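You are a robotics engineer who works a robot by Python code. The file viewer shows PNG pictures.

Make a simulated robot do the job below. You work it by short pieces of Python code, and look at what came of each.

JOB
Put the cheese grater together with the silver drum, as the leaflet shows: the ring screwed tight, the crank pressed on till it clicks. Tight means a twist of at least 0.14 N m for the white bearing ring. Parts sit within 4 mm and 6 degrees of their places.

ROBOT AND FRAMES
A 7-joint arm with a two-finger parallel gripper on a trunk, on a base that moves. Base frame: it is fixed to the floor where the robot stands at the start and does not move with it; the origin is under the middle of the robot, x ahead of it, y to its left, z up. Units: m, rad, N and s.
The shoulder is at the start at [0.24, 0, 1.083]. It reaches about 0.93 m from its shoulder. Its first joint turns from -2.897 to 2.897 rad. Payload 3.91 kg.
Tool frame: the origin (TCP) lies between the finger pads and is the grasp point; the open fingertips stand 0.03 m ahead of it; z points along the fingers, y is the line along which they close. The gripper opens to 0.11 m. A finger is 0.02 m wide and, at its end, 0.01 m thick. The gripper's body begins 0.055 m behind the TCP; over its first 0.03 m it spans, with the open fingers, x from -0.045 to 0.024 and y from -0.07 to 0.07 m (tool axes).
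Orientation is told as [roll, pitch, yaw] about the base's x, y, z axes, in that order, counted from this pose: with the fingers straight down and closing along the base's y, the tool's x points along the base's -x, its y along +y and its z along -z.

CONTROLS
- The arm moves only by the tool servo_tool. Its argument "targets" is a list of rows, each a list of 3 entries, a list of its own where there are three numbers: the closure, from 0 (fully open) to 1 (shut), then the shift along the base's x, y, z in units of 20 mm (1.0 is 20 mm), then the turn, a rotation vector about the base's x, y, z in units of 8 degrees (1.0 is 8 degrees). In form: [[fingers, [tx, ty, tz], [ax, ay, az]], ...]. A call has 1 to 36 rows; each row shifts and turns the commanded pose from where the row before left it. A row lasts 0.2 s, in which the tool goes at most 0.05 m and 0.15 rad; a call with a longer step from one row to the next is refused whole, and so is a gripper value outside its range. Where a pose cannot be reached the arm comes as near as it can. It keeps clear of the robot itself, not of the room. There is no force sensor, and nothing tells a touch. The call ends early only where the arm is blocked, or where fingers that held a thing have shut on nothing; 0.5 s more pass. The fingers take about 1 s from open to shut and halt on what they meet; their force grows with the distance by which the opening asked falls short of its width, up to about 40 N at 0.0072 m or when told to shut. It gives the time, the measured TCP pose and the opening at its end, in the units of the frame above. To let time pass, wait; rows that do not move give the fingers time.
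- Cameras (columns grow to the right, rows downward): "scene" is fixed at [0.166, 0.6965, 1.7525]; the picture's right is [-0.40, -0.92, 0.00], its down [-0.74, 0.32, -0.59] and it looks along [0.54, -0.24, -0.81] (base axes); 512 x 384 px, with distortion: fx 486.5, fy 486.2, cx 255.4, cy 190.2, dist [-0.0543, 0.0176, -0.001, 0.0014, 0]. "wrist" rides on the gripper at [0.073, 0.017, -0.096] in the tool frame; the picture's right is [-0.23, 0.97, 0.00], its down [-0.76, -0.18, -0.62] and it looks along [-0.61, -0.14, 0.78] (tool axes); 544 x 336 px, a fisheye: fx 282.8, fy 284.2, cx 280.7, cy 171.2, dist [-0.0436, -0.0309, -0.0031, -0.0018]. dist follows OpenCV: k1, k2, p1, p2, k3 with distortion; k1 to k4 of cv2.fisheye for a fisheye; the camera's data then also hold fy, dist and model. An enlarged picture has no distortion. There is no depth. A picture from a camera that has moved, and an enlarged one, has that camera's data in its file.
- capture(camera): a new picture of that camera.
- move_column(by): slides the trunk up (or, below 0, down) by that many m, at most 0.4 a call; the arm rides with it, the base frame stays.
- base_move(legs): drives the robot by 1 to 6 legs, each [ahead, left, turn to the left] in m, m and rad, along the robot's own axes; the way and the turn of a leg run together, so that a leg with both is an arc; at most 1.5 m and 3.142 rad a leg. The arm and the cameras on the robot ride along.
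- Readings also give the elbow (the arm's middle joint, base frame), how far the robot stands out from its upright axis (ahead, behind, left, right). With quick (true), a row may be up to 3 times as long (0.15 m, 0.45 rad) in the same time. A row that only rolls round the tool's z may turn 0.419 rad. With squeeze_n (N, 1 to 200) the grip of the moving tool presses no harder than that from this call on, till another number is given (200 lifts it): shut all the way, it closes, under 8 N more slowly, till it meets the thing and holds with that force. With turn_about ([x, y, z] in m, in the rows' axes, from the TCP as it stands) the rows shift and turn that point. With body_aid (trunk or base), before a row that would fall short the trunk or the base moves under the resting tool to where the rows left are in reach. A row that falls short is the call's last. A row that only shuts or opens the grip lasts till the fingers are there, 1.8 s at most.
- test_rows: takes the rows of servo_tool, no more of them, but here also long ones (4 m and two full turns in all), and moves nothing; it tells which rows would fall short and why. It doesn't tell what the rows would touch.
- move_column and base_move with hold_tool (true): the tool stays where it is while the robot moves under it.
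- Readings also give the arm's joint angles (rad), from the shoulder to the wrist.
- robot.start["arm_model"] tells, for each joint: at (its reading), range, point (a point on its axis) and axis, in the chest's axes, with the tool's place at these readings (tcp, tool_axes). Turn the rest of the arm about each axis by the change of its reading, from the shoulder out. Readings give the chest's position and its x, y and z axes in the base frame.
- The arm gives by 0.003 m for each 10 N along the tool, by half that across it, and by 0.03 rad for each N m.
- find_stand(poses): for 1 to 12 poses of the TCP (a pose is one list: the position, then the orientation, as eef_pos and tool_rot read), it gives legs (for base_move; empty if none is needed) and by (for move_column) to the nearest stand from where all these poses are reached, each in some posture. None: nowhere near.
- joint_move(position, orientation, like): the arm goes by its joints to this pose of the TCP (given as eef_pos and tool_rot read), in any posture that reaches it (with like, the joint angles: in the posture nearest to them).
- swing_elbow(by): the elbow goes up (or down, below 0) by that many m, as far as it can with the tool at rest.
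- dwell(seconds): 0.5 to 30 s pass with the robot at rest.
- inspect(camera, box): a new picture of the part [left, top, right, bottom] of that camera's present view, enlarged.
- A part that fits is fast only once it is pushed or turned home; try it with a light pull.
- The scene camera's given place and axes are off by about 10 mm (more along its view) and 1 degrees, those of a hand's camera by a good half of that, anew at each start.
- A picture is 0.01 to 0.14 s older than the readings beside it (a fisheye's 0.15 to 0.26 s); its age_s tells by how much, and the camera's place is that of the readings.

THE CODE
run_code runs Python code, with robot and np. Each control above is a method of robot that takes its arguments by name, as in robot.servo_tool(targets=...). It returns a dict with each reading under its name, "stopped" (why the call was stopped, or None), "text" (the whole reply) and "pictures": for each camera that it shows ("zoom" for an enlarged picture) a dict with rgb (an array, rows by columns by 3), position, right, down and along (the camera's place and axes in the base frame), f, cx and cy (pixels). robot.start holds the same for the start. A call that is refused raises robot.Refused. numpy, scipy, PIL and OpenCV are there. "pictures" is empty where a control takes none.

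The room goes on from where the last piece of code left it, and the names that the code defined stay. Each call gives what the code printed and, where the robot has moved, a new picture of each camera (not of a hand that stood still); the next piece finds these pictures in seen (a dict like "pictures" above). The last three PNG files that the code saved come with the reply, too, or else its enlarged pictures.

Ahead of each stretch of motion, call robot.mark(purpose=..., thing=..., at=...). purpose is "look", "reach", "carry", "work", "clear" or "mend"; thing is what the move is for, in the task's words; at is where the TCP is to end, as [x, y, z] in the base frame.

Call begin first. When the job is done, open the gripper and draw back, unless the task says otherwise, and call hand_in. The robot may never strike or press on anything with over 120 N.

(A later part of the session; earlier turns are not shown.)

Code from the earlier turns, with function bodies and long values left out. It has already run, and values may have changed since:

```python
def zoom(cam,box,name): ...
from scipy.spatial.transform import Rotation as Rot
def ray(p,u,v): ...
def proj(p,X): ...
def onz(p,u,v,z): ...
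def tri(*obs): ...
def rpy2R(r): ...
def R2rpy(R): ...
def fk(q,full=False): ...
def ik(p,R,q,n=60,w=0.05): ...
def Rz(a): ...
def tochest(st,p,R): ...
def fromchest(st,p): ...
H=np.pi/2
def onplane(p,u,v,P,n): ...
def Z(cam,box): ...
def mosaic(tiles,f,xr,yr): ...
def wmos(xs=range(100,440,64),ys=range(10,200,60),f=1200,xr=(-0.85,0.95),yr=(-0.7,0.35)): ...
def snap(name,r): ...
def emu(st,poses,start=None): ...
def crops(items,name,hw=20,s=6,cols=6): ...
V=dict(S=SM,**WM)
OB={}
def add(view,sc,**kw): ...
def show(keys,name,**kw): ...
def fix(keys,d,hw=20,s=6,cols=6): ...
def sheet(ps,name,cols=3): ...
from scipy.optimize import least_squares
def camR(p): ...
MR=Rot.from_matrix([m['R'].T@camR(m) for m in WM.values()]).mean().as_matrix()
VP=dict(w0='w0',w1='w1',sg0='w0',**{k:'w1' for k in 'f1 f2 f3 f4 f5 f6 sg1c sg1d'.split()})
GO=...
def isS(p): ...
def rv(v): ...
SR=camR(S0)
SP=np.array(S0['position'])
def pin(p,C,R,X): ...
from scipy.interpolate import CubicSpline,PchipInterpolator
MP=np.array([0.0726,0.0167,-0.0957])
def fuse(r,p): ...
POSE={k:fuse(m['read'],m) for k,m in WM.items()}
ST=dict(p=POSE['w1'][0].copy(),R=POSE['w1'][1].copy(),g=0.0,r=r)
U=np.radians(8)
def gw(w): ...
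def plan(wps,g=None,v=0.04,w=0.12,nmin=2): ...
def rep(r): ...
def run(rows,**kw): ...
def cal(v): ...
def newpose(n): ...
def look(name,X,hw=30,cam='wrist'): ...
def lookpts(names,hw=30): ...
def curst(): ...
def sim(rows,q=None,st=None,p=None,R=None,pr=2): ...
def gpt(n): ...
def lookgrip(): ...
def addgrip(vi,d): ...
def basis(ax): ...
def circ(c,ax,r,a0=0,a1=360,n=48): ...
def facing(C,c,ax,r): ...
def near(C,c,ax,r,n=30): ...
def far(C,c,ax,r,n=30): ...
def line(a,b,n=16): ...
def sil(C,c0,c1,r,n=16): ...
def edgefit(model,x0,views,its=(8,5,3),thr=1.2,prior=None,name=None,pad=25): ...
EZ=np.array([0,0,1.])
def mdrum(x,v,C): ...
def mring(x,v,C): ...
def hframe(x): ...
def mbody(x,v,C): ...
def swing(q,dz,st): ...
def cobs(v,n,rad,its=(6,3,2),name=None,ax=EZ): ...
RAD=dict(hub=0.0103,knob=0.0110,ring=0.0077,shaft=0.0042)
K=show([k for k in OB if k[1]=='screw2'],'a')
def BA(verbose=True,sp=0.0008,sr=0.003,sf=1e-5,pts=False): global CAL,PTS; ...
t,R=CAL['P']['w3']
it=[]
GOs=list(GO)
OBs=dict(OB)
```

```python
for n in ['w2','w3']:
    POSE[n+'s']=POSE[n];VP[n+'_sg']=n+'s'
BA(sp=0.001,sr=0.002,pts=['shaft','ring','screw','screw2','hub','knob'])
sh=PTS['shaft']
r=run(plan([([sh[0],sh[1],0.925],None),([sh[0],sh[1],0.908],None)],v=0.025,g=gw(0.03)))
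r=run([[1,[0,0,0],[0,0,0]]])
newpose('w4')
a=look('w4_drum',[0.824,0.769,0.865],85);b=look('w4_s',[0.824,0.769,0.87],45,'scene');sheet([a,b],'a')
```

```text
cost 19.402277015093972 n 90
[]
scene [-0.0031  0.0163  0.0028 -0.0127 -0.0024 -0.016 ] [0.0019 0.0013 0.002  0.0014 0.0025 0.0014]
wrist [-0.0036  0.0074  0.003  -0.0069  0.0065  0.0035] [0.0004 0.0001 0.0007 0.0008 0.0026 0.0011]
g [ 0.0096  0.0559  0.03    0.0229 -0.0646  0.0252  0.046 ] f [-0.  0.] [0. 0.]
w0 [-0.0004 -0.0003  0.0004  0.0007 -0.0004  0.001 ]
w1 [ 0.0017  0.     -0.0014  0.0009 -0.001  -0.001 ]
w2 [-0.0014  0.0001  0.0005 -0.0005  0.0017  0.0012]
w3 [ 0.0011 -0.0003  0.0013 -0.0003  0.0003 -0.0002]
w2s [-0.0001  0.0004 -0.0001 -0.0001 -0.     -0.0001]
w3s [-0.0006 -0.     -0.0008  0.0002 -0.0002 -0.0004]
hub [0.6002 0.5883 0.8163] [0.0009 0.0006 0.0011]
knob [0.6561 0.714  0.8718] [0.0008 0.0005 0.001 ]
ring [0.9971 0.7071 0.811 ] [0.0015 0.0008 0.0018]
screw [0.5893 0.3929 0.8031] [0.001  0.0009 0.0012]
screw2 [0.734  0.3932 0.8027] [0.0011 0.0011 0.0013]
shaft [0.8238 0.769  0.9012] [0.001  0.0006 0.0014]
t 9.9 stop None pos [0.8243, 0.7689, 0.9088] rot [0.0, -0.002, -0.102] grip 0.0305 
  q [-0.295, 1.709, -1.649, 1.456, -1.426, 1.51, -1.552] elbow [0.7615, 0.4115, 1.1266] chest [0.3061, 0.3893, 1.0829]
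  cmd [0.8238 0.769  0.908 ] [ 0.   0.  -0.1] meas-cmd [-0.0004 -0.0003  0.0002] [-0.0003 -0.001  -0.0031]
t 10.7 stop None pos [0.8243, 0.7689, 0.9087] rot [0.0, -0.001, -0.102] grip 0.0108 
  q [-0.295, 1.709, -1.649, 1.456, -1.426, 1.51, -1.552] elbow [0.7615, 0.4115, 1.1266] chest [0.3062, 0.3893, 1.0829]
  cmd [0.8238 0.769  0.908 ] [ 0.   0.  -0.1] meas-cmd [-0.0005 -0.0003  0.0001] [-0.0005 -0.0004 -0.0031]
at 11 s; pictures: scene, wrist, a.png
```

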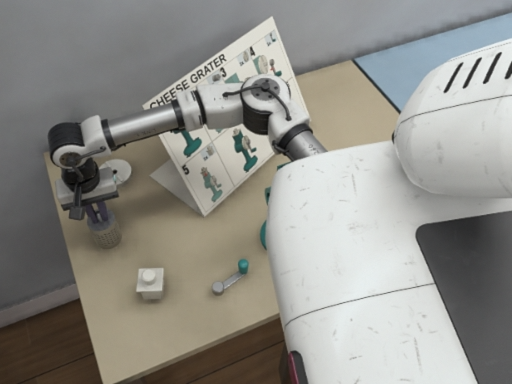

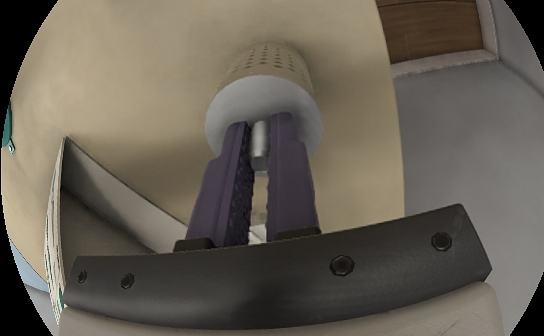

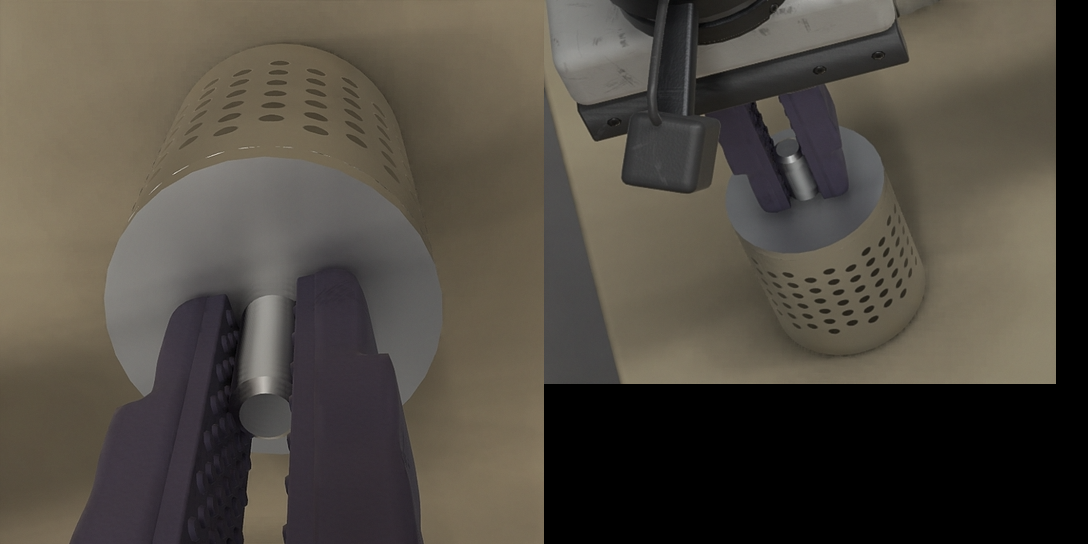

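```python
def toolpose(v):
    n=VP[v];return CAL['P'].get(n,POSE[n])
def mheld(x,v,C):
    t,R=toolpose(v);c=t+R@x[:3];a=R@np.array([x[3],x[4],1]);a/=np.linalg.norm(a)
    return [circ(c,a,0.030,n=70),near(C,c+a*x[5],a,x[7]),circ(c-a*x[6],a,0.0041,n=20)]+sil(C,c,c+a*0.07,x[7])
xh=edgefit(mheld,[0,0,0.034,0,0,0.079,0.027,0.03],['w4_drum'],its=(6,3,2),name='a',prior=[1,1,1,1,1,0.0003,0.0003,0.0003])
st=list(curst());st[3]+=0.075
sv=(ST['p'].copy(),ST['R'].copy())
ST['p']=ST['p']+[0,0,0.075]
rowsA=plan([([0.80,0.74,1.07],[0.15,0,-0.08]),([0.71,0.47,1.15],[1.2,0,0])]);print(robot.test_rows(targets=rowsA)['text'])
q=sim(rowsA,None,st)
ST['p']=np.array([0.67,0.29,1.15]);ST['R']=rpy2R([1.2,0,0]);st[0]-=0.04;st[1]-=0.18
rowsB=plan([([0.663,0.205,1.08],[1.5,0,0]),([0.662,0.195,0.99],[H,0,0]),([0.662,0.215,0.947],[H,0,0])]);print(robot.test_rows(targets=rowsA+rowsB+[[1,[0,5,0],[0,0,0]]])['text'])
q=sim(rowsB,q,st)
ST['p'],ST['R']=sv
```

```text
fit [ 0.0013 -0.0001  0.0307  0.0056  0.0018  0.0761  0.0271  0.03  ] medres 0.25 n 143
every row is in reach
0 [0.82  0.766 1.   ] [-0.27  1.73 -1.62  1.49 -1.41  1.51 -1.55] elb [0.758 0.405 1.212] 0.0 0.0
2 [0.802 0.744 1.065] [-0.14  1.79 -1.49  1.64 -1.35  1.5  -1.52] elb [0.755 0.359 1.239] 0.0 0.0
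4 [0.783 0.707 1.096] [ 0.05  1.77 -1.37  1.85 -1.34  1.4  -1.49] elb [0.748 0.291 1.237] 0.0 0.0
6 [0.762 0.657 1.121] [ 0.28  1.68 -1.24  2.06 -1.33  1.3  -1.52] elb [0.726 0.211 1.21 ] 0.0 0.0
8 [0.742 0.595 1.139] [ 0.54  1.5  -1.13  2.26 -1.3   1.21 -1.62] elb [0.678 0.129 1.148] 0.0 0.0
10 [0.722 0.519 1.148] [ 0.82  1.21 -1.06  2.38 -1.17  1.19 -1.84] elb [0.594 0.077 1.048] 0.0 0.0
12 [0.71 0.47 1.15] [ 0.99  1.01 -1.04  2.4  -1.06  1.24 -2.01] elb [0.534 0.077 0.981] 0.0 0.0
every row is in reach
0 [0.669 0.273 1.143] [ 1.05  0.93 -1.06  2.4  -1.03  1.27 -2.08] elb [ 0.473 -0.096  0.957] 0.0 0.0
2 [0.664 0.214 1.099] [ 1.29  0.64 -1.17  2.33 -0.95  1.45 -2.3 ] elb [ 0.403 -0.04   0.877] 0.0 0.0
4 [0.662 0.197 1.028] [ 1.53  0.39 -1.37  2.24 -1.02  1.65 -2.45] elb [0.367 0.037 0.827] 0.0 0.0
6 [0.662 0.206 0.96 ] [ 1.9   0.22 -1.73  2.16 -1.16  1.82 -2.58] elb [0.352 0.104 0.805] 0.0 0.0
7 [0.662 0.215 0.947] [ 1.97  0.25 -1.84  2.15 -1.18  1.78 -2.64] elb [0.341 0.1   0.807] 0.0 0.0
at 11 s; pictures: scene, wrist, a.png
```

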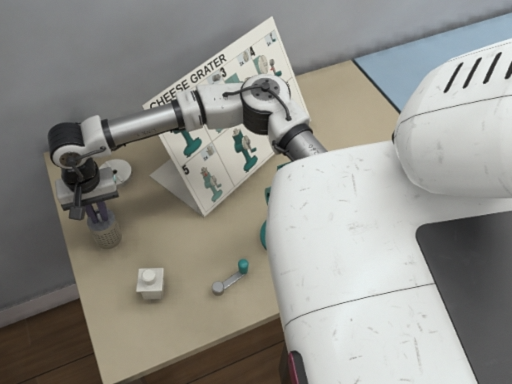

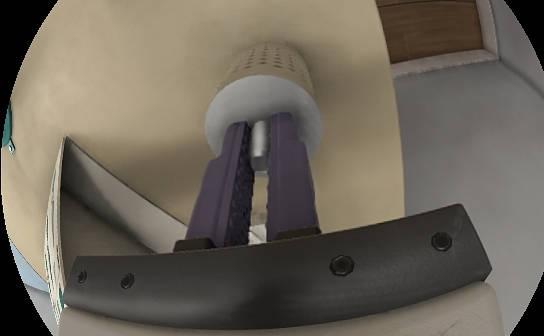

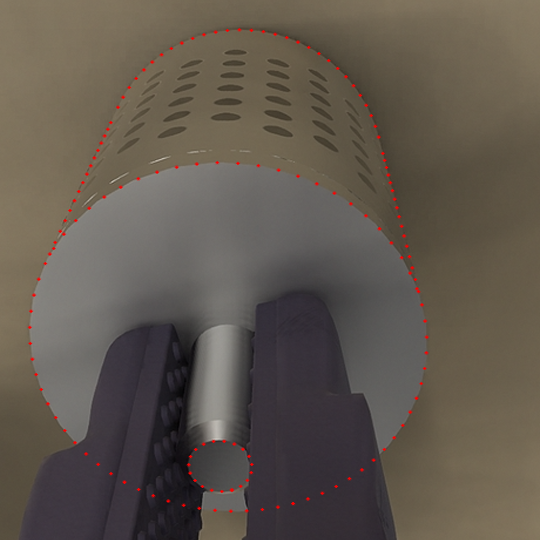

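```python
for v in ['S','w1','w2_drum','w3_drum','s3_shaft','w4_s','w4_drum']:
    x=edgefit(lambda x,v,C:[circ([x[0],x[1],0.8745],EZ,x[2],n=120)],[0.8238,0.769,0.030],[v],its=(6,3,2))
G=lookgrip()
K=show(lookpts(['lf0']),'a',hw=90,s=2,cols=4)
b=Z('wrist',[8,80,50,150]);b['pose']='w4';V['w4_wide']=b;VP['w4_wide']='w4'
for n in ['knob','hub']: cobs('w4_wide',n,0.011,its=(8,4,2))
OB[('w4_wide','screw2')]=proj(cal('w4_wide'),PTS['screw2'])[0]
K=show(K+[('w4_wide',n) for n in ['knob','hub','screw2']],'a',hw=90,s=2,cols=4)
```

```text
fit [0.8235 0.769  0.03  ] medres 0.25 n 118
fit [0.8233 0.769  0.0301] medres 0.24 n 116
fit [0.824  0.7692 0.03  ] medres 0.24 n 98
fit [0.8234 0.7691 0.0299] medres 0.25 n 119
fit [0.8235 0.769  0.03  ] medres 0.24 n 120
fit [0.8237 0.7689 0.03  ] medres 0.24 n 101
fit [0.8235 0.768  0.0307] medres 0.26 n 93
fit [-0.0016 -0.0001  0.014 ] medres 0.22 n 21
    w4_wide knob [0. 0.]
numpy/_core/fromnumeric.py:3860: RuntimeWarning: Mean of empty slice.
  return _methods._mean(a, axis=axis, dtype=dtype,
numpy/_core/_methods.py:144: RuntimeWarning: invalid value encountered in scalar divide
  ret = ret.dtype.type(ret / rcount)
fit [0.    0.    0.011] medres nan n 0
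    w4_wide hub [0. 0.]
at 11 s; pictures: c.png, a.png
```

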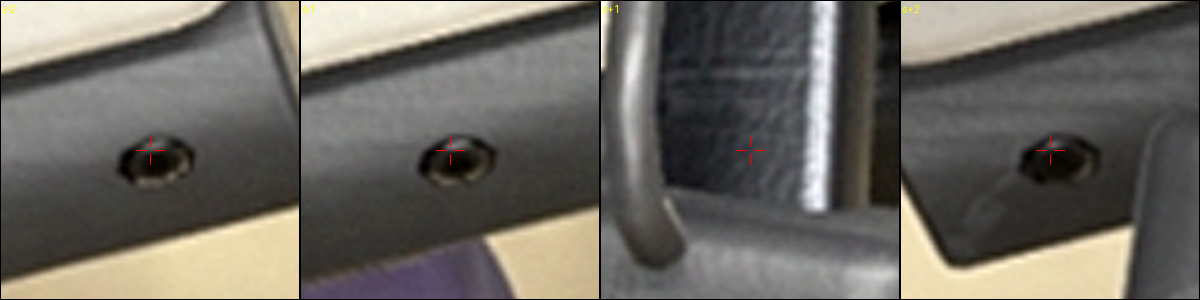

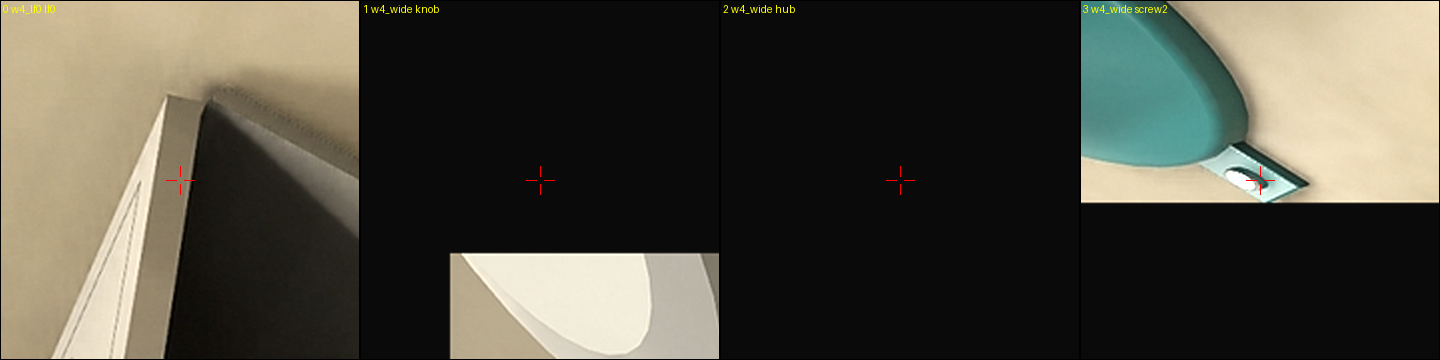

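```python
fix(K,{0:(140,183),1:None,2:None,3:(1242,181.5)},hw=90,s=2,cols=4)
addgrip(G,{0:(157,162),1:(458,162),3:(1059,159)})
import inspect as _i
LOOSE={'w2':4,'w3':4,'w1':2}
def BA(verbose=True,sp=0.0007,sr=0.0015,pts=False):
    global CAL,PTS
    names=sorted({k[1] for k in OB if sum(j[1]==k[1] for j in OB)>1});used={VP[k[0]] for k in OB if not isS(V[k[0]])}|{VP[g[0]] for g in GO};pn=[n for n in POSE if n in used]
    X0=[tri(*[(cal(k[0]),*OB[k]) for k in OB if k[1]==n])[0] for n in names]
    g0=np.array([0.01,0.0555,0.03,0.024,-0.063,0.03,0.05])
    x0=np.r_[np.zeros(12),g0,np.zeros(6*len(pn)),np.ravel(X0)]
    sig=np.concatenate([[sp*LOOSE.get(n,1)]*3+[sr*LOOSE.get(n,1)**0.5]*3 for n in pn])
    def un(x):
        P={n:(POSE[n][0]+x[19+6*i:22+6*i],rv(x[22+6*i:25+6*i])@POSE[n][1]) for i,n in enumerate(pn)}
        return (SP+x[:3],rv(x[3:6])@SR),(MP+x[6:9],rv(x[9:12])@MR),x[12:19],P,dict(zip(names,x[19+6*len(pn):].reshape(-1,3)))
    def res(x,lab=None):
        S,M,g,P,X=un(x);o=[]
        def pr(v,Y):
            p=V[v]
            if isS(p): C,R=S
            else: t,R=P[VP[v]];C,R=t+R@M[0],R@M[1]
            c=(Y-C)@R;return c[:2]/c[2]*p['f']+[p['cx'],p['cy']]
        for (v,n),uv in OB.items():
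            if n in X:
                o.append((pr(v,X[n])-uv)/(1.5 if n[0] in 'pt' else 0.6))
                if lab is not None: lab.append((v,n,o[-1].round(1)))
        for v,n,u,w in GO:
            sg=lambda c:1 if c=='+' else -1
            L=[sg(n[1])*g[0],sg(n[2])*g[1],g[2]] if n[0]=='f' else [g[3],sg(n[1])*g[4+int(n[2])],g[4]]
            t,R=P[VP[v]];o.append((pr(v,t+R@L)-[u,w])/((1.5 if n[0]=='f' else 0.7) if isS(V[v]) else 3))
            if lab is not None: lab.append((v,n,o[-1].round(1)))
        o+=[x[:3]/0.012,x[3:6]/0.015,x[6:9]/0.006,x[9:12]/0.01,(g-g0)/[.0005,.0007,.0005,.002,.02,.02,.02],x[19:19+6*len(pn)]/sig]
        return np.concatenate(o)
    s=least_squares(res,x0,x_scale=0.001,loss='soft_l1',f_scale=2);lab=[];res(s.x,lab)
    sd=np.sqrt(np.diag(np.linalg.inv(s.jac.T@s.jac)))
    S,M,g,P,PP=un(s.x);PTS.update(PP);CAL=dict(S=S,M=M,g=g,P=P)
    if verbose:
        print('cost',s.cost,'n',len(s.fun)-len(s.x));print([l for l in lab if np.abs(l[2]).max()>1.8])
        print('scene',s.x[:6],sd[:6]);print('wrist',s.x[6:12],sd[6:12]);print('g',g)
        for i,n in enumerate(pn): print(n,s.x[19+6*i:25+6*i])
        for i,n in enumerate(names):
            if pts is True or (pts and n in pts): print(n,PTS[n],sd[19+6*len(pn)+3*i:][:3])
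BA(pts=['shaft','ring','screw','screw2','hub','knob'])
for v in ['S','w1','w2_drum','w3_drum','w4_s','w4_drum']:
    x=edgefit(lambda x,v,C:[circ([x[0],x[1],PTS['shaft'][2]-0.027],EZ,x[2],n=120)],[*PTS['shaft'][:2],0.030],[v],its=(6,3,2))
```

```text
cost 14.843551587640267 n 100
[]
scene [-0.0046  0.0163  0.0005 -0.0133 -0.0055 -0.0153] [0.0015 0.0014 0.0017 0.0014 0.0019 0.0013]
wrist [-0.0033  0.0073  0.0036 -0.0071  0.0025  0.0029] [0.0004 0.0001 0.0007 0.0008 0.002  0.001 ]
g [ 0.0096  0.0557  0.03    0.0232 -0.0642  0.0252  0.0459]
w0 [-0.0001  0.0002  0.0001  0.0006 -0.0002  0.0013]
w1 [ 0.0006 -0.0001 -0.0005  0.0008 -0.0002 -0.001 ]
w2 [-0.0034 -0.0002  0.0022 -0.0011  0.0017  0.0017]
w3 [-0.0005 -0.0007  0.0042 -0.0004  0.001   0.    ]
w2s [ 0.0001  0.0003  0.0001 -0.0001  0.     -0.    ]
w3s [-0.0002 -0.0002 -0.0001  0.0001 -0.0001 -0.0001]
w4 [ 0.0004 -0.0003 -0.0003  0.0004 -0.0003  0.0001]
hub [0.6    0.5885 0.8192] [0.0007 0.0006 0.001 ]
knob [0.6553 0.7137 0.8747] [0.0006 0.0005 0.001 ]
ring [0.9951 0.7071 0.8151] [0.0014 0.0007 0.0017]
screw [0.5894 0.3938 0.806 ] [0.0009 0.0007 0.0011]
screw2 [0.7335 0.3941 0.806 ] [0.0008 0.001  0.0011]
shaft [0.8221 0.7686 0.9045] [0.0009 0.0005 0.0013]
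fit [0.8222 0.7687 0.0299] medres 0.24 n 119
fit [0.822  0.7686 0.03  ] medres 0.23 n 116
fit [0.8224 0.7688 0.0299] medres 0.24 n 98
fit [0.822  0.7686 0.0299] medres 0.25 n 120
fit [0.8224 0.7685 0.0299] medres 0.23 n 103
fit [0.8222 0.7686 0.0298] medres 0.25 n 92
at 11 s; pictures: none, as the robot has not moved
```

```python
def plan(wps,g=None,v=0.04,w=0.12,nmin=2,rest=0):
    P=[ST['p']]+[np.array(a,float) for a,b in wps];Rs=[ST['R']]
    for a,b in wps: Rs.append(Rs[-1] if b is None else (np.array(b) if np.ndim(b)==2 else rpy2R(b)))
    RV=np.array([Rot.from_matrix(R@Rs[0].T).as_rotvec() for R in Rs])
    d=[max(np.linalg.norm(P[i+1]-P[i])/v,Rot.from_matrix(Rs[i+1]@Rs[i].T).magnitude()/w,1e-3) for i in range(len(wps))]
    s=np.r_[0,np.cumsum(d)];fp=PchipInterpolator(s,np.array(P));fr=PchipInterpolator(s,RV)
    n=max(nmin,int(np.ceil(s[-1]+1.8)))
    while True:
        vel=np.minimum(1,np.minimum((np.arange(n)+1)/2.6,(np.arange(n)[::-1]+0.45)/2.6));u=np.r_[0,np.cumsum(vel)]/vel.sum()*s[-1]
        pp=fp(u);RR=[rv(x)@Rs[0] for x in fr(u)]
        dp=np.diff(pp,axis=0);dr=np.array([Rot.from_matrix(RR[i+1]@RR[i].T).as_rotvec() for i in range(n)])
        if np.linalg.norm(dp,axis=1).max()<0.0495 and np.linalg.norm(dr,axis=1).max()<0.148: break
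        n+=1
    g=ST['g'] if g is None else g
    gs=ST['g']+(g-ST['g'])*np.minimum(1,(np.arange(n)+1)/max(1,min(n-1,6)))
    return [[float(np.clip(gs[i],0,1)),(dp[i]/0.02).tolist(),(dr[i]/U).tolist()] for i in range(n)]+[[g,[0,0,0],[0,0,0]]]*rest
def sync(r):
    ST['r']=r;rep(r)
    if r['stopped']: print(r['text'])
    ST['m']=fuse(r,robot.capture(camera='wrist')['pictures']['wrist']);ST['p'],ST['R']=ST['m'][0].copy(),ST['m'][1].copy()
robot.mark(purpose='carry',thing='silver drum',at=[0.6615,0.324,0.95])
sync(robot.move_column(by=0.07))
rows=plan([([0.80,0.745,1.08],[0.15,0,-0.08]),([0.75,0.62,1.16],[0.85,0,0])])
sim(rows,pr=50);r=run(rows)
```

```text
t 12.1 stop None pos [0.8242, 0.7688, 0.9781] rot [0.0, -0.002, -0.102] grip 0.0108 
  q [-0.295, 1.717, -1.655, 1.456, -1.417, 1.506, -1.553] elbow [0.7591, 0.4139, 1.2033] chest [0.3077, 0.3886, 1.1508]
0 [0.821 0.767 0.994] [-0.28  1.74 -1.63  1.48 -1.4   1.51 -1.55] elb [0.759 0.408 1.208] 0.0 0.0
10 [0.75 0.62 1.16] [ 0.48  1.48 -1.09  2.2  -1.29  1.16 -1.64] elb [0.694 0.147 1.135] 0.0 0.0
t 14.7 stop None pos [0.7501, 0.6193, 1.1614] rot [0.847, -0.005, 0.005] grip 0.0108 
  q [0.473, 1.482, -1.086, 2.201, -1.288, 1.166, -1.644] elbow [0.6927, 0.1488, 1.137] chest [0.3076, 0.3885, 1.1508]
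  cmd [0.75 0.62 1.16] [0.85 0.   0.  ] meas-cmd [ 0.0003 -0.0002  0.0006] [-0.003 -0.004  0.004]
at 15 s; pictures: scene, wrist
```

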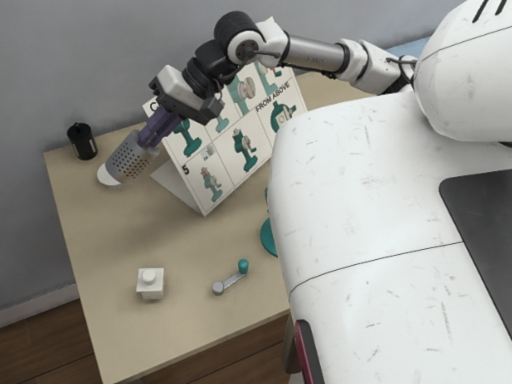

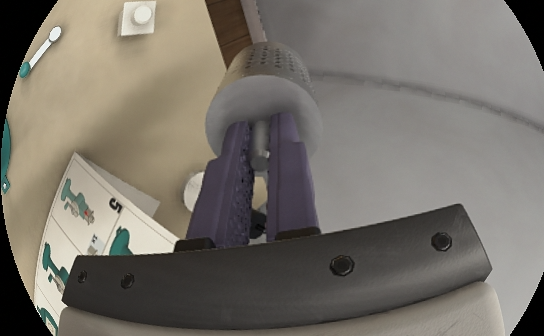

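```python
def tabclear(q,st):
    ps=fk(q,True)[2];P=np.array([fromchest(st,p) for p in ps[[1,3,5]]]);Q=np.vstack([np.linspace(P[0],P[1],20),np.linspace(P[1],P[2],20)])
    dt=np.hypot(np.maximum(0.503-Q[:,0],0),np.maximum(Q[:,2]-0.8,0)).min()
    dg=np.linalg.norm(np.maximum(np.abs(Q-[0.6615,0.394,0.9])-[0.036,0.045,0.135],0),axis=1).min()
    return round(dt,3),round(dg,3)
sv=(ST['p'].copy(),ST['R'].copy())
for dx,dy,dz in [(-0.04,-0.2,0),(-0.09,-0.2,0),(-0.12,-0.25,0),(-0.09,-0.3,0),(-0.15,-0.3,0),(-0.09,-0.38,0),(-0.09,-0.22,0.15),(-0.09,-0.3,0.15)]:
    st=list(curst());st[0]+=dx;st[1]+=dy;ST['p']=sv[0]+[dx,dy,0];ST['R']=sv[1]
    q=np.array(ST['r']['joint angles'])
    if dz: q=swing(q,dz,st)
    rows=plan([([0.663,0.215,1.10],[1.35,0,0]),([0.662,0.195,1.0],[H,0,0]),([0.662,0.225,0.95],[H,0,0])])
    q=sim(rows,q,st,pr=0);q2=sim([[1,[0,1,0],[0,0,0]]]*5,q,st,np.array([0.662,0.225,0.95]),rpy2R([H,0,0]),pr=0)
    print(dx,dy,dz,q.round(2),fromchest(st,fk(q,True)[2][3]).round(3),tabclear(q,st),fromchest(st,fk(q2,True)[2][3]).round(3),tabclear(q2,st))
ST['p'],ST['R']=sv
```

```text
-0.04 -0.2 0 [ 1.96  0.29 -1.92  2.21 -1.2   1.67 -2.63] [0.335 0.069 0.803] (np.float64(0.071), np.float64(0.32)) [0.336 0.071 0.802] (np.float64(0.071), np.float64(0.229))
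-0.09 -0.2 0 [ 1.48  0.28 -1.5   2.08 -1.21  1.64 -2.64] [0.333 0.057 0.805] (np.float64(0.073), np.float64(0.323)) [0.336 0.099 0.795] (np.float64(0.067), np.float64(0.229))
-0.12 -0.25 0 [ 1.25  0.37 -1.47  2.04 -1.23  1.43 -2.67] [ 0.328 -0.018  0.817] (np.float64(0.08), np.float64(0.329)) [0.347 0.012 0.809] (np.float64(0.072), np.float64(0.229))
-0.09 -0.3 0 [ 1.4   0.39 -1.75  2.15 -1.28  1.29 -2.65] [ 0.339 -0.071  0.816] (np.float64(0.078), np.float64(0.329)) [ 0.364 -0.022  0.803] (np.float64(0.064), np.float64(0.229))
-0.15 -0.3 0 [ 1.01  0.45 -1.41  1.97 -1.23  1.26 -2.69] [ 0.336 -0.079  0.829] (np.float64(0.085), np.float64(0.329)) [ 0.37  -0.055  0.829] (np.float64(0.078), np.float64(0.229))
-0.09 -0.38 0 [ 1.13  0.48 -1.76  2.15 -1.35  1.   -2.63] [ 0.378 -0.168  0.828] (np.float64(0.076), np.float64(0.329)) [ 0.422 -0.118  0.821] (np.float64(0.057), np.float64(0.229))
swing [ 0.65  1.93 -1.31  2.2  -0.88  0.74 -1.92] [ 0.5485 -0.0971  1.2858]
-0.09 -0.22 0.15 [ 1.39  0.83 -1.79  2.1  -0.85  1.11 -2.92] [ 0.331 -0.118  0.901] (np.float64(0.125), np.float64(0.329)) [ 0.379 -0.096  0.887] (np.float64(0.112), np.float64(0.229))
swing [ 0.65  1.93 -1.31  2.2  -0.88  0.74 -1.92] [ 0.5485 -0.1771  1.2858]
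-0.09 -0.3 0.15 [ 1.22  0.83 -1.85  2.15 -0.92  0.88 -2.88] [ 0.373 -0.192  0.902] (np.float64(0.122), np.float64(0.329)) [ 0.439 -0.159  0.894] (np.float64(0.107), np.float64(0.229))
at 15 s; pictures: none, as the robot has not moved
```

```python
def drive(x,y,h,**kw):
    st=curst();dh=h-st[2];d=Rz(-st[2]-dh/2)@np.array([x-st[0],y-st[1],0])/np.sinc(dh/2/np.pi)
    r=robot.base_move(legs=[[float(d[0]),float(d[1]),float(dh)]],**kw);sync(r);return r
st=curst();drive(st[0]-0.14,st[1]-0.27,st[2])
rows=plan([([0.645,0.235,1.12],[1.3,0,0]),([0.6615,0.20,1.0],[H,0,0])],rest=1)
q=sim(rows,pr=3);print(tabclear(q,curst()),robot.test_rows(targets=rows)['text'])
p=ST['p'].copy();R=ST['R'].copy()
for g,t,a in rows:
    p=p+np.array(t)*.02;R=rv(np.array(a)*U)@R;c=circ(p+R[:,2]*0.11,R[:,2],0.03);print('tip ymax,zmin',c[:,1].max().round(3),c[:,2].min().round(3))
```

```text
t 17.7 stop None pos [0.6111, 0.3488, 1.161] rot [0.856, 0.001, 0.003] grip 0.0108 
  q [0.473, 1.477, -1.086, 2.199, -1.286, 1.164, -1.646] elbow [0.5525, -0.1221, 1.1378] chest [0.1681, 0.1166, 1.1514]
0 [0.615 0.333 1.16 ] [ 0.52  1.42 -1.08  2.22 -1.28  1.15 -1.69] elb [ 0.542 -0.138  1.114] 0.0 0.0
3 [0.641 0.245 1.129] [ 0.79  1.02 -1.1   2.23 -1.17  1.15 -2.08] elb [ 0.451 -0.165  0.976] 0.0 0.0
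6 [0.659 0.204 1.036] [ 1.    0.62 -1.26  2.11 -1.13  1.27 -2.48] elb [ 0.364 -0.105  0.864] 0.0 0.0
9 [0.661 0.2   1.   ] [ 1.06  0.52 -1.32  2.05 -1.13  1.32 -2.59] elb [ 0.344 -0.081  0.843] 0.0 0.0
(np.float64(0.109), np.float64(0.354)) every row is in reach
tip ymax,zmin 0.438 1.069
tip ymax,zmin 0.413 1.072
tip ymax,zmin 0.383 1.071
tip ymax,zmin 0.359 1.066
tip ymax,zmin 0.342 1.056
tip ymax,zmin 0.326 1.033
tip ymax,zmin 0.315 1.0
tip ymax,zmin 0.311 0.977
tip ymax,zmin 0.31 0.97
tip ymax,zmin 0.31 0.97
at 18 s; pictures: scene, wrist
```

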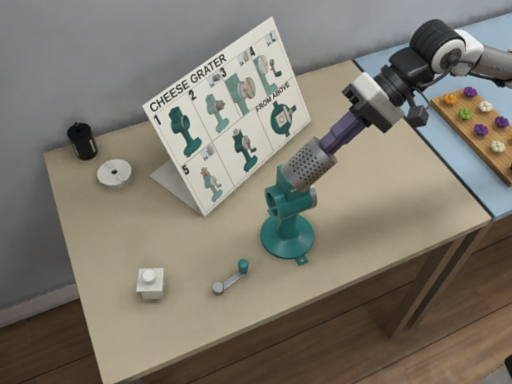

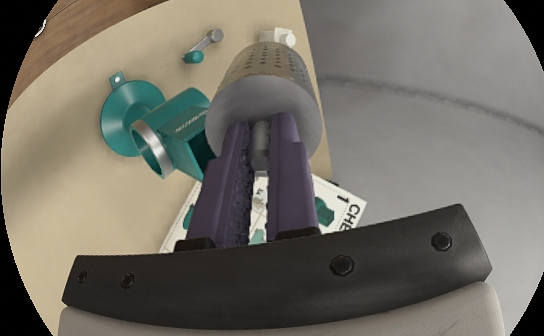

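```python
newpose('w5');LOOSE['w5']=2
K=show(lookpts(['screw','hub','tabA','tabB']),'a',hw=60,s=3,cols=4)
G=lookgrip()
a=look('w5_body',[0.6615,0.375,0.97],45);b=look('w5_drum',ST['p']+ST['R'][:,2]*0.043,85);c=look('w5_s',ST['p']+ST['R'][:,2]*0.05,50,'scene');sheet([a,b,c],'b')
```

```text
at 18 s; pictures: a.png, c.png, b.png
```

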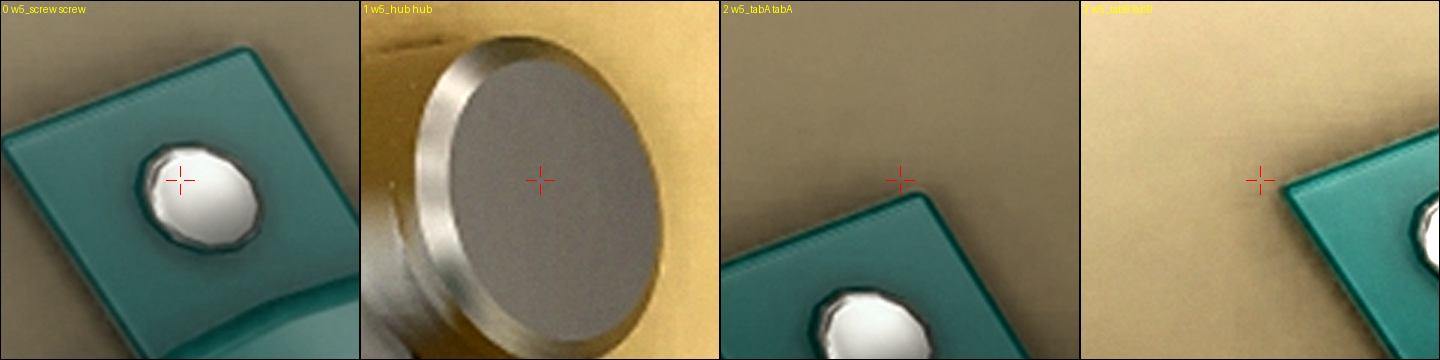

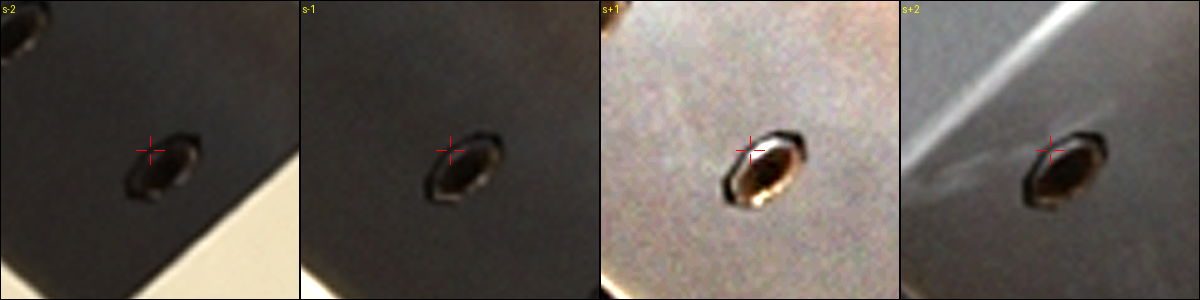

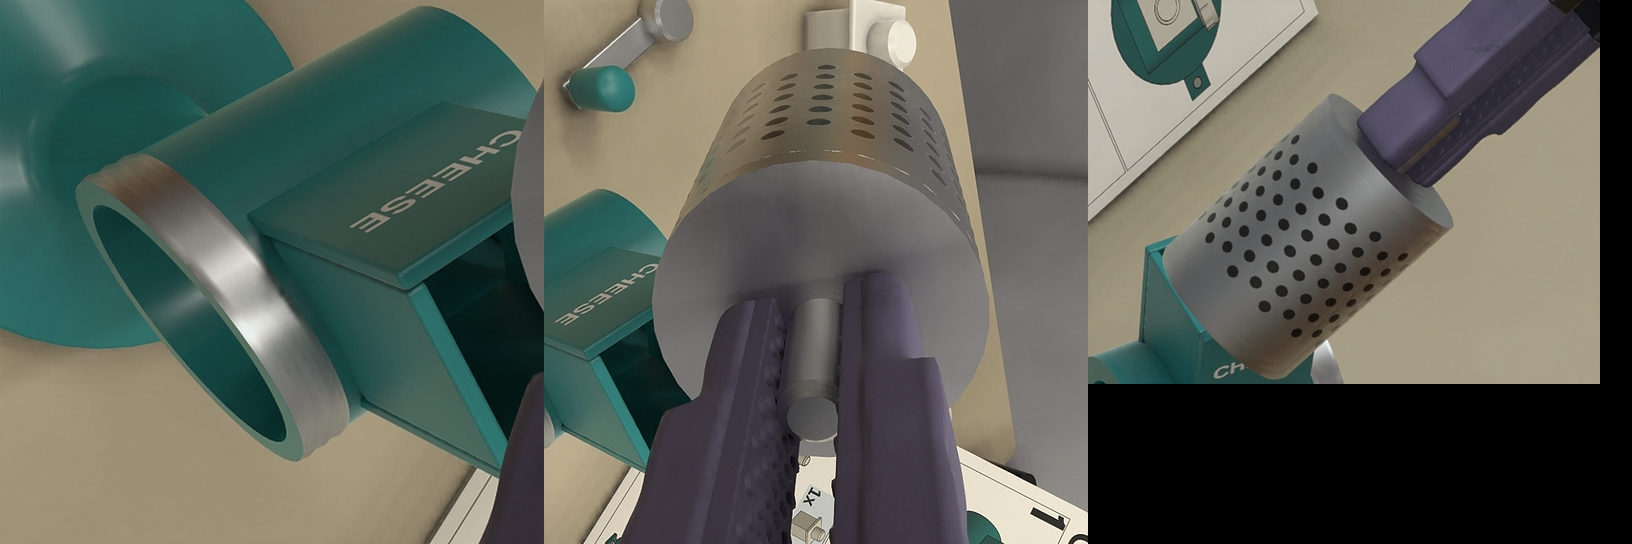

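```python
fix(K,{0:(204,196),1:(552,199),2:(921,192),3:(1286,189)},hw=60,s=3,cols=4)
cobs('w5_hub','hub',0.011,its=(3,2))
addgrip(G,{0:(163,167),1:(464,168),2:(764,169),3:(1065,170)})
r=run(rows)
newpose('w6')
BA(pts=['screw','screw2'])
K=show(lookpts(['screw','screw2','lf0','lf1']),'a',hw=60,s=3,cols=4)
G=lookgrip()
a=look('w6_body',[0.6615,0.36,0.955],52);b=look('w6_drum',ST['p']+ST['R'][:,2]*0.043,85);c=look('w6_s',ST['p']+ST['R'][:,2]*0.09,56,'scene');sheet([a,b,c],'b')
```

```text
fit [0.0004 0.0005 0.0112] medres 0.44 n 53
    w5_hub hub [1.9441 0.8432]
t 19.9 stop None pos [0.6592, 0.1993, 0.9996] rot [1.569, -0.002, -0.001] grip 0.0108 
  q [1.061, 0.51, -1.311, 2.047, -1.14, 1.33, -2.588] elbow [0.3445, -0.0763, 0.8418] chest [0.1673, 0.1159, 1.1513]
  cmd [0.6615 0.2    1.    ] [1.5708 0.     0.    ] meas-cmd [-0.0021 -0.0007 -0.0004] [-0.0023 -0.0008 -0.0001]
cost 16.530004733205118 n 116
[]
scene [-0.0043  0.0164  0.0007 -0.0133 -0.0052 -0.0155] [0.0013 0.0012 0.0015 0.0012 0.0016 0.0011]
wrist [-0.0034  0.0073  0.0035 -0.007   0.003   0.0031] [0.0003 0.0001 0.0007 0.0008 0.0016 0.001 ]
g [ 0.0096  0.0557  0.0299  0.0232 -0.0643  0.0252  0.0459]
w0 [-0.0001  0.0003  0.0002  0.0009 -0.0005  0.0015]
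w1 [ 0.0008 -0.0001 -0.0005  0.0008 -0.0004 -0.0009]
w2 [-0.0032 -0.0002  0.0022 -0.0011  0.0015  0.0016]
w3 [-0.0005 -0.0008  0.0041 -0.0006  0.0005 -0.    ]
w2s [ 0.0001  0.0003  0.0001 -0.0001  0.     -0.    ]
w3s [-0.0002 -0.0002 -0.0001  0.0002 -0.0001 -0.0001]
w4 [ 0.0004 -0.0003 -0.0003  0.0004 -0.0004  0.0002]
w5 [-0.0011 -0.0003 -0.0006 -0.0008  0.0014  0.0007]
screw [0.5893 0.3939 0.8063] [0.0007 0.0006 0.0009]
screw2 [0.7335 0.3941 0.8061] [0.0008 0.0009 0.001 ]
at 20 s; pictures: scene, wrist, a.png, c.png, b.png
```

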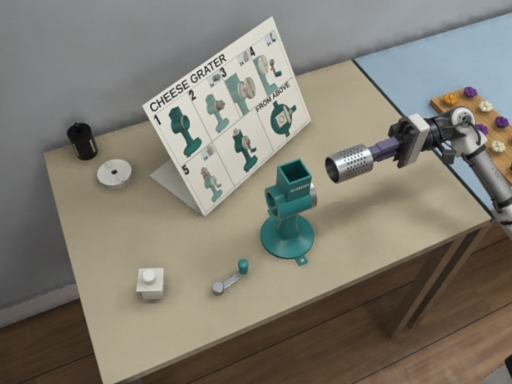

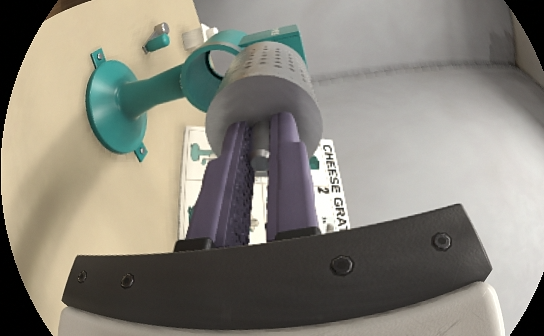

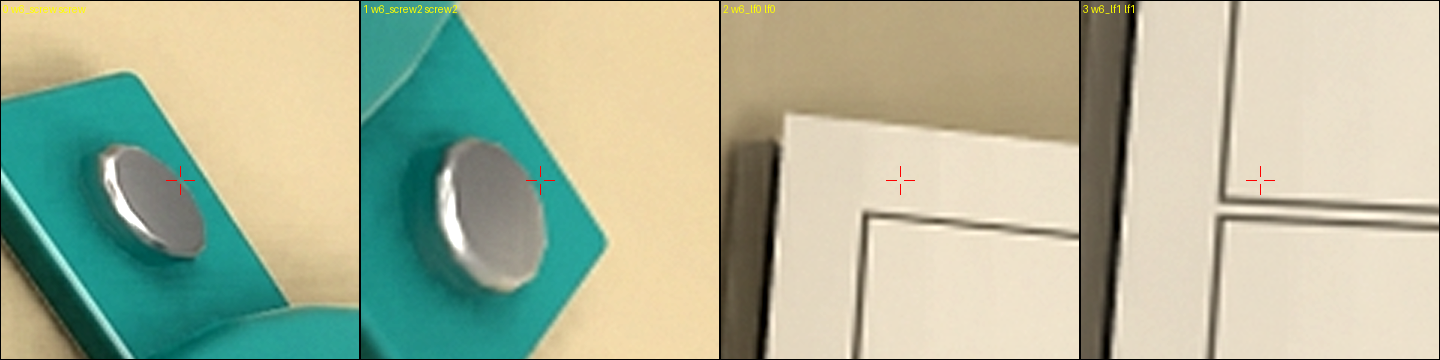

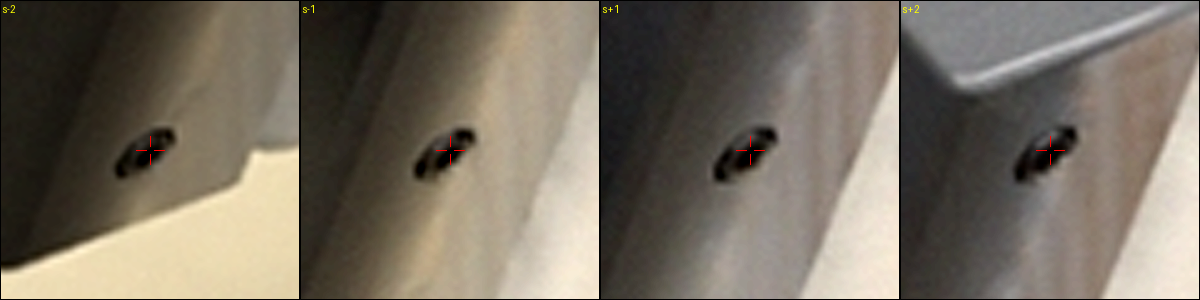

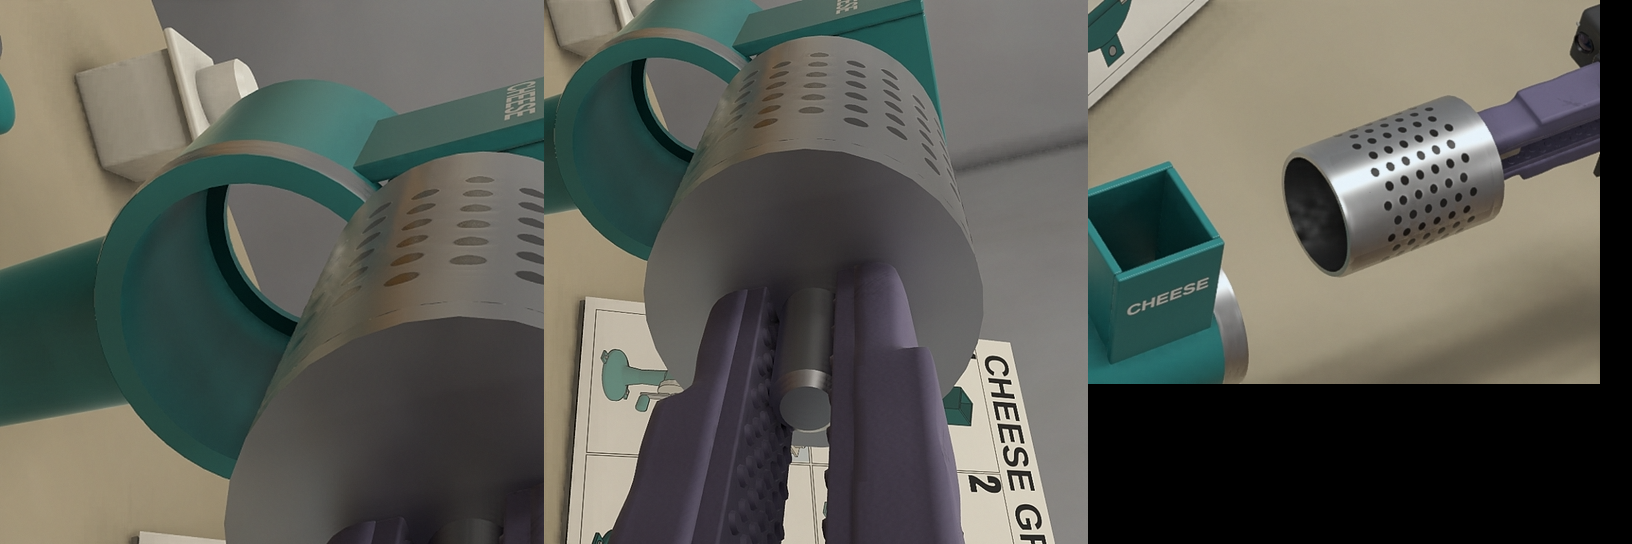

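```python
fix(K,{0:(154,200),1:(494,215),2:(865,214),3:(1221,208)},hw=60,s=3,cols=4)
addgrip(G,{0:(145,153),1:(445,154),2:(745,154),3:(1045,154)})
BA(pts=['screw','screw2','hub','knob','ring'])
def mbody(x,v,C):
    a=np.array([-np.sin(x[3]),np.cos(x[3]),x[11]]);c=np.array(x[:3]);R,L,rb,rl,tl,rt,Lt=x[4:11];o=[]
    if v=='S': o+=[circ(c+a*L,a,R),circ(c+a*L,a,rl),circ(c,a,rt,160,270,24),circ(c+a*Lt,a,R,160,235,16)]+[s for s in sil(C,c+a*Lt,c+a*L,R) if s[0,2]<c[2]]
    if v=='w0': o+=[circ(c+a*L,a,R,140,210,20),circ(c,a,rt,140,210,20)]+[s for s in sil(C,c+a*Lt,c+a*L,R) if s[0,2]<c[2]]
    if v=='w5_body': o+=[circ(c,a,rb),circ(c,a,rt),circ(c+a*L,a,R,150,210,20)]+[s for s in sil(C,c+a*Lt,c+a*L,R) if s[0,2]<c[2]]
    if v=='w6_body': o+=[circ(c,a,rb,45,235),circ(c,a,rt,45,235),circ(c+a*(L-tl),a,rl,30,110,20),circ(c+a*L,a,rl,30,110,20),circ(c+a*L,a,R,140,220,20)]
    return o
xb=edgefit(mbody,[0.6615,0.354,0.950,0,0.036,0.0845,0.0315,0.026,0.005,0.036,0.012,0],['S','w0','w5_body','w6_body'],its=(8,5,3,2),name='a')
def mheld(x,v,C):
    t,R=toolpose(v);c=t+R@x[:3];a=R@np.array([x[3],x[4],1]);a/=np.linalg.norm(a)
    if isS(V[v]): return [near(C,c,a,0.03),circ(c+a*x[5],a,x[7])]+sil(C,c,c+a*0.07,0.03)
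    return [circ(c,a,0.030,n=70),near(C,c+a*x[5],a,x[7]),circ(c-a*x[6],a,0.0041,n=20)]+sil(C,c,c+a*0.07,0.03)
xh=edgefit(mheld,[0.0013,0,0.0307,0,0,0.077,0.027,0.03],['w6_drum','w6_s'],its=(6,3,2),name='b')
t,R=CAL['P']['w6'];a=R@np.array([xh[3],xh[4],1]);print('drum rear',t+R@xh[:3],'axis',a,'front',t+R@xh[:3]+a*xh[5],'tcp',t,R2rpy(R))
```

```text
cost 24.044012156360576 n 132
[]
scene [-0.0034  0.016   0.0011 -0.0132 -0.0039 -0.015 ] [0.0011 0.0011 0.0013 0.001  0.0012 0.0009]
wrist [-0.0036  0.0072  0.004  -0.0073  0.0044  0.0025] [0.0003 0.0001 0.0006 0.0007 0.0012 0.0008]
g [ 0.0096  0.0557  0.0304  0.023  -0.0637  0.0252  0.0459]
w0 [ 0.0002 -0.0002  0.0005  0.0007 -0.0004  0.0011]
w1 [ 0.0012 -0.0002 -0.0006  0.0004 -0.0003 -0.0011]
w2 [-0.0025 -0.0003  0.0019 -0.0007  0.0021  0.0011]
w3 [-0.0001 -0.0007  0.0033 -0.0008  0.0004 -0.0002]
w2s [ 0.0001  0.0003  0.0001 -0.0001  0.0001 -0.    ]
w3s [-0.0003 -0.0001 -0.0003  0.0001 -0.0001 -0.0001]
w4 [ 0.0006 -0.0002 -0.0009  0.0008 -0.0008  0.0004]
w5 [-0.0006 -0.0011 -0.001  -0.0014  0.0018  0.0001]
w6 [-0.0007  0.0005  0.0006  0.0014 -0.0015  0.0003]
hub [0.6001 0.5883 0.8178] [0.0005 0.0004 0.0007]
knob [0.6557 0.7137 0.8733] [0.0005 0.0004 0.0007]
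ring [0.9956 0.7072 0.8134] [0.0012 0.0006 0.0013]
screw [0.5897 0.3936 0.8049] [0.0006 0.0005 0.0006]
screw2 [0.7337 0.3938 0.8044] [0.0006 0.0005 0.0006]
fit [0.662  0.3541 0.9479 0.0033 0.0357 0.0836 0.0309 0.0261 0.0043 0.0363 0.0115 0.001 ] medres 0.33 n 482
fit [ 0.0012 -0.0001  0.0314  0.0074  0.0013  0.0762  0.0269  0.0298] medres 0.27 n 240
drum rear [0.6575 0.2312 1.    ] axis [-0.0076  1.      0.0004] front [0.6569 0.3074 1.    ] tcp [0.6587 0.1998 1.0001] [ 1.5699 -0.0023  0.0002]
at 20 s; pictures: a.png, b.png
```

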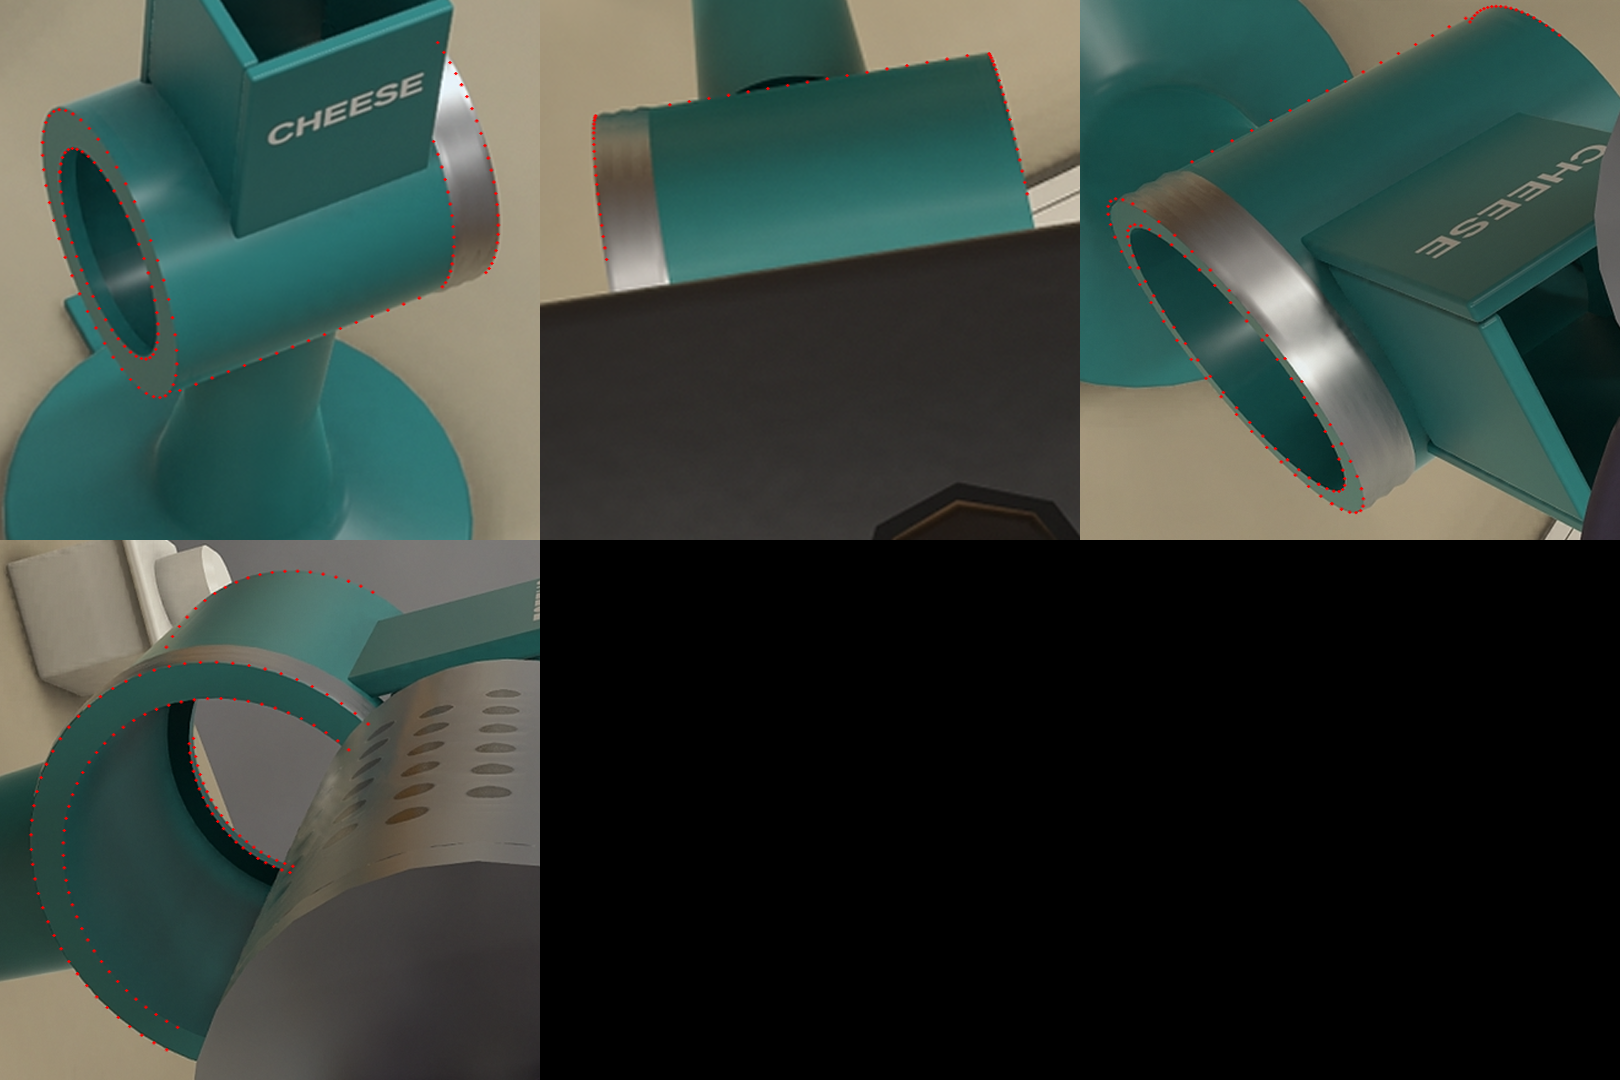

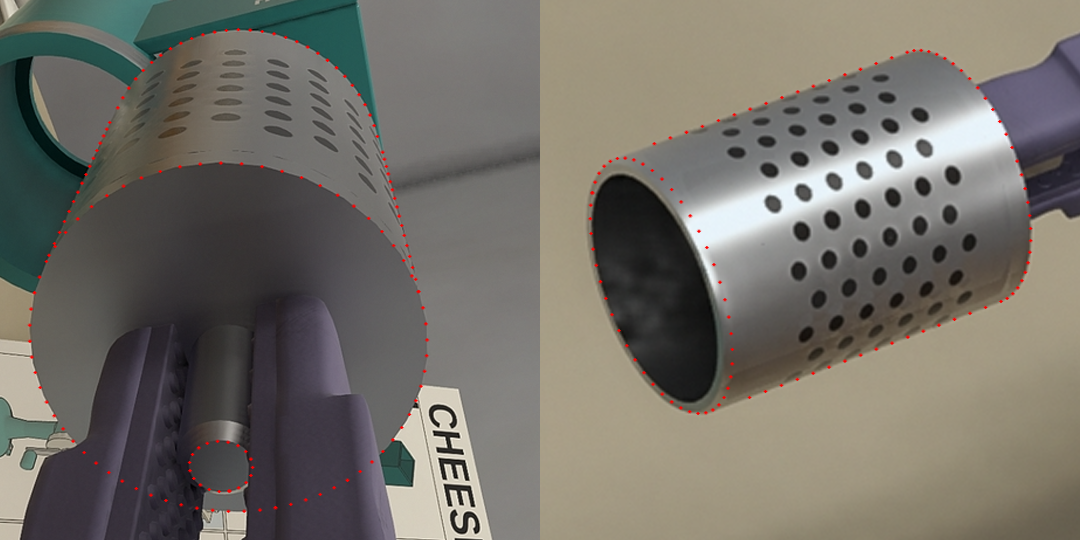

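```python
ST['p'],ST['R']=[a.copy() for a in CAL['P']['w6']]
rows=plan([([0.6628,0.215,0.958],None),([0.6633,0.2374,0.9479],[H-0.001,0,-0.005])],v=0.025,rest=1)
q=sim(rows,pr=0);print(tabclear(q,curst()))
r=run(rows);newpose('w7')
K=show(lookpts(['screw','screw2','lf0','lf1']),'a',hw=60,s=3,cols=4)
G=lookgrip()
a=look('w7_body',[0.645,0.34,0.948],62);b=look('w7_drum',ST['p']+ST['R'][:,2]*0.043,85);c=look('w7_s',ST['p']+ST['R'][:,2]*0.09,42,'scene');sheet([a,b,c],'b')
```

```text
(np.float64(0.082), np.float64(0.317))
t 21.6 stop None pos [0.6649, 0.237, 0.948] rot [1.567, -0.003, 0.001] grip 0.0108 
  q [1.073, 0.424, -1.419, 1.983, -1.234, 1.312, -2.691] elbow [0.3348, -0.0495, 0.8224] chest [0.1673, 0.1159, 1.1515]
  cmd [0.6633 0.2374 0.9479] [ 1.5698  0.     -0.005 ] meas-cmd [ 0.0016 -0.0006 -0.0009] [-0.003  -0.0018  0.0049]
at 22 s; pictures: scene, wrist, a.png, c.png, b.png
```

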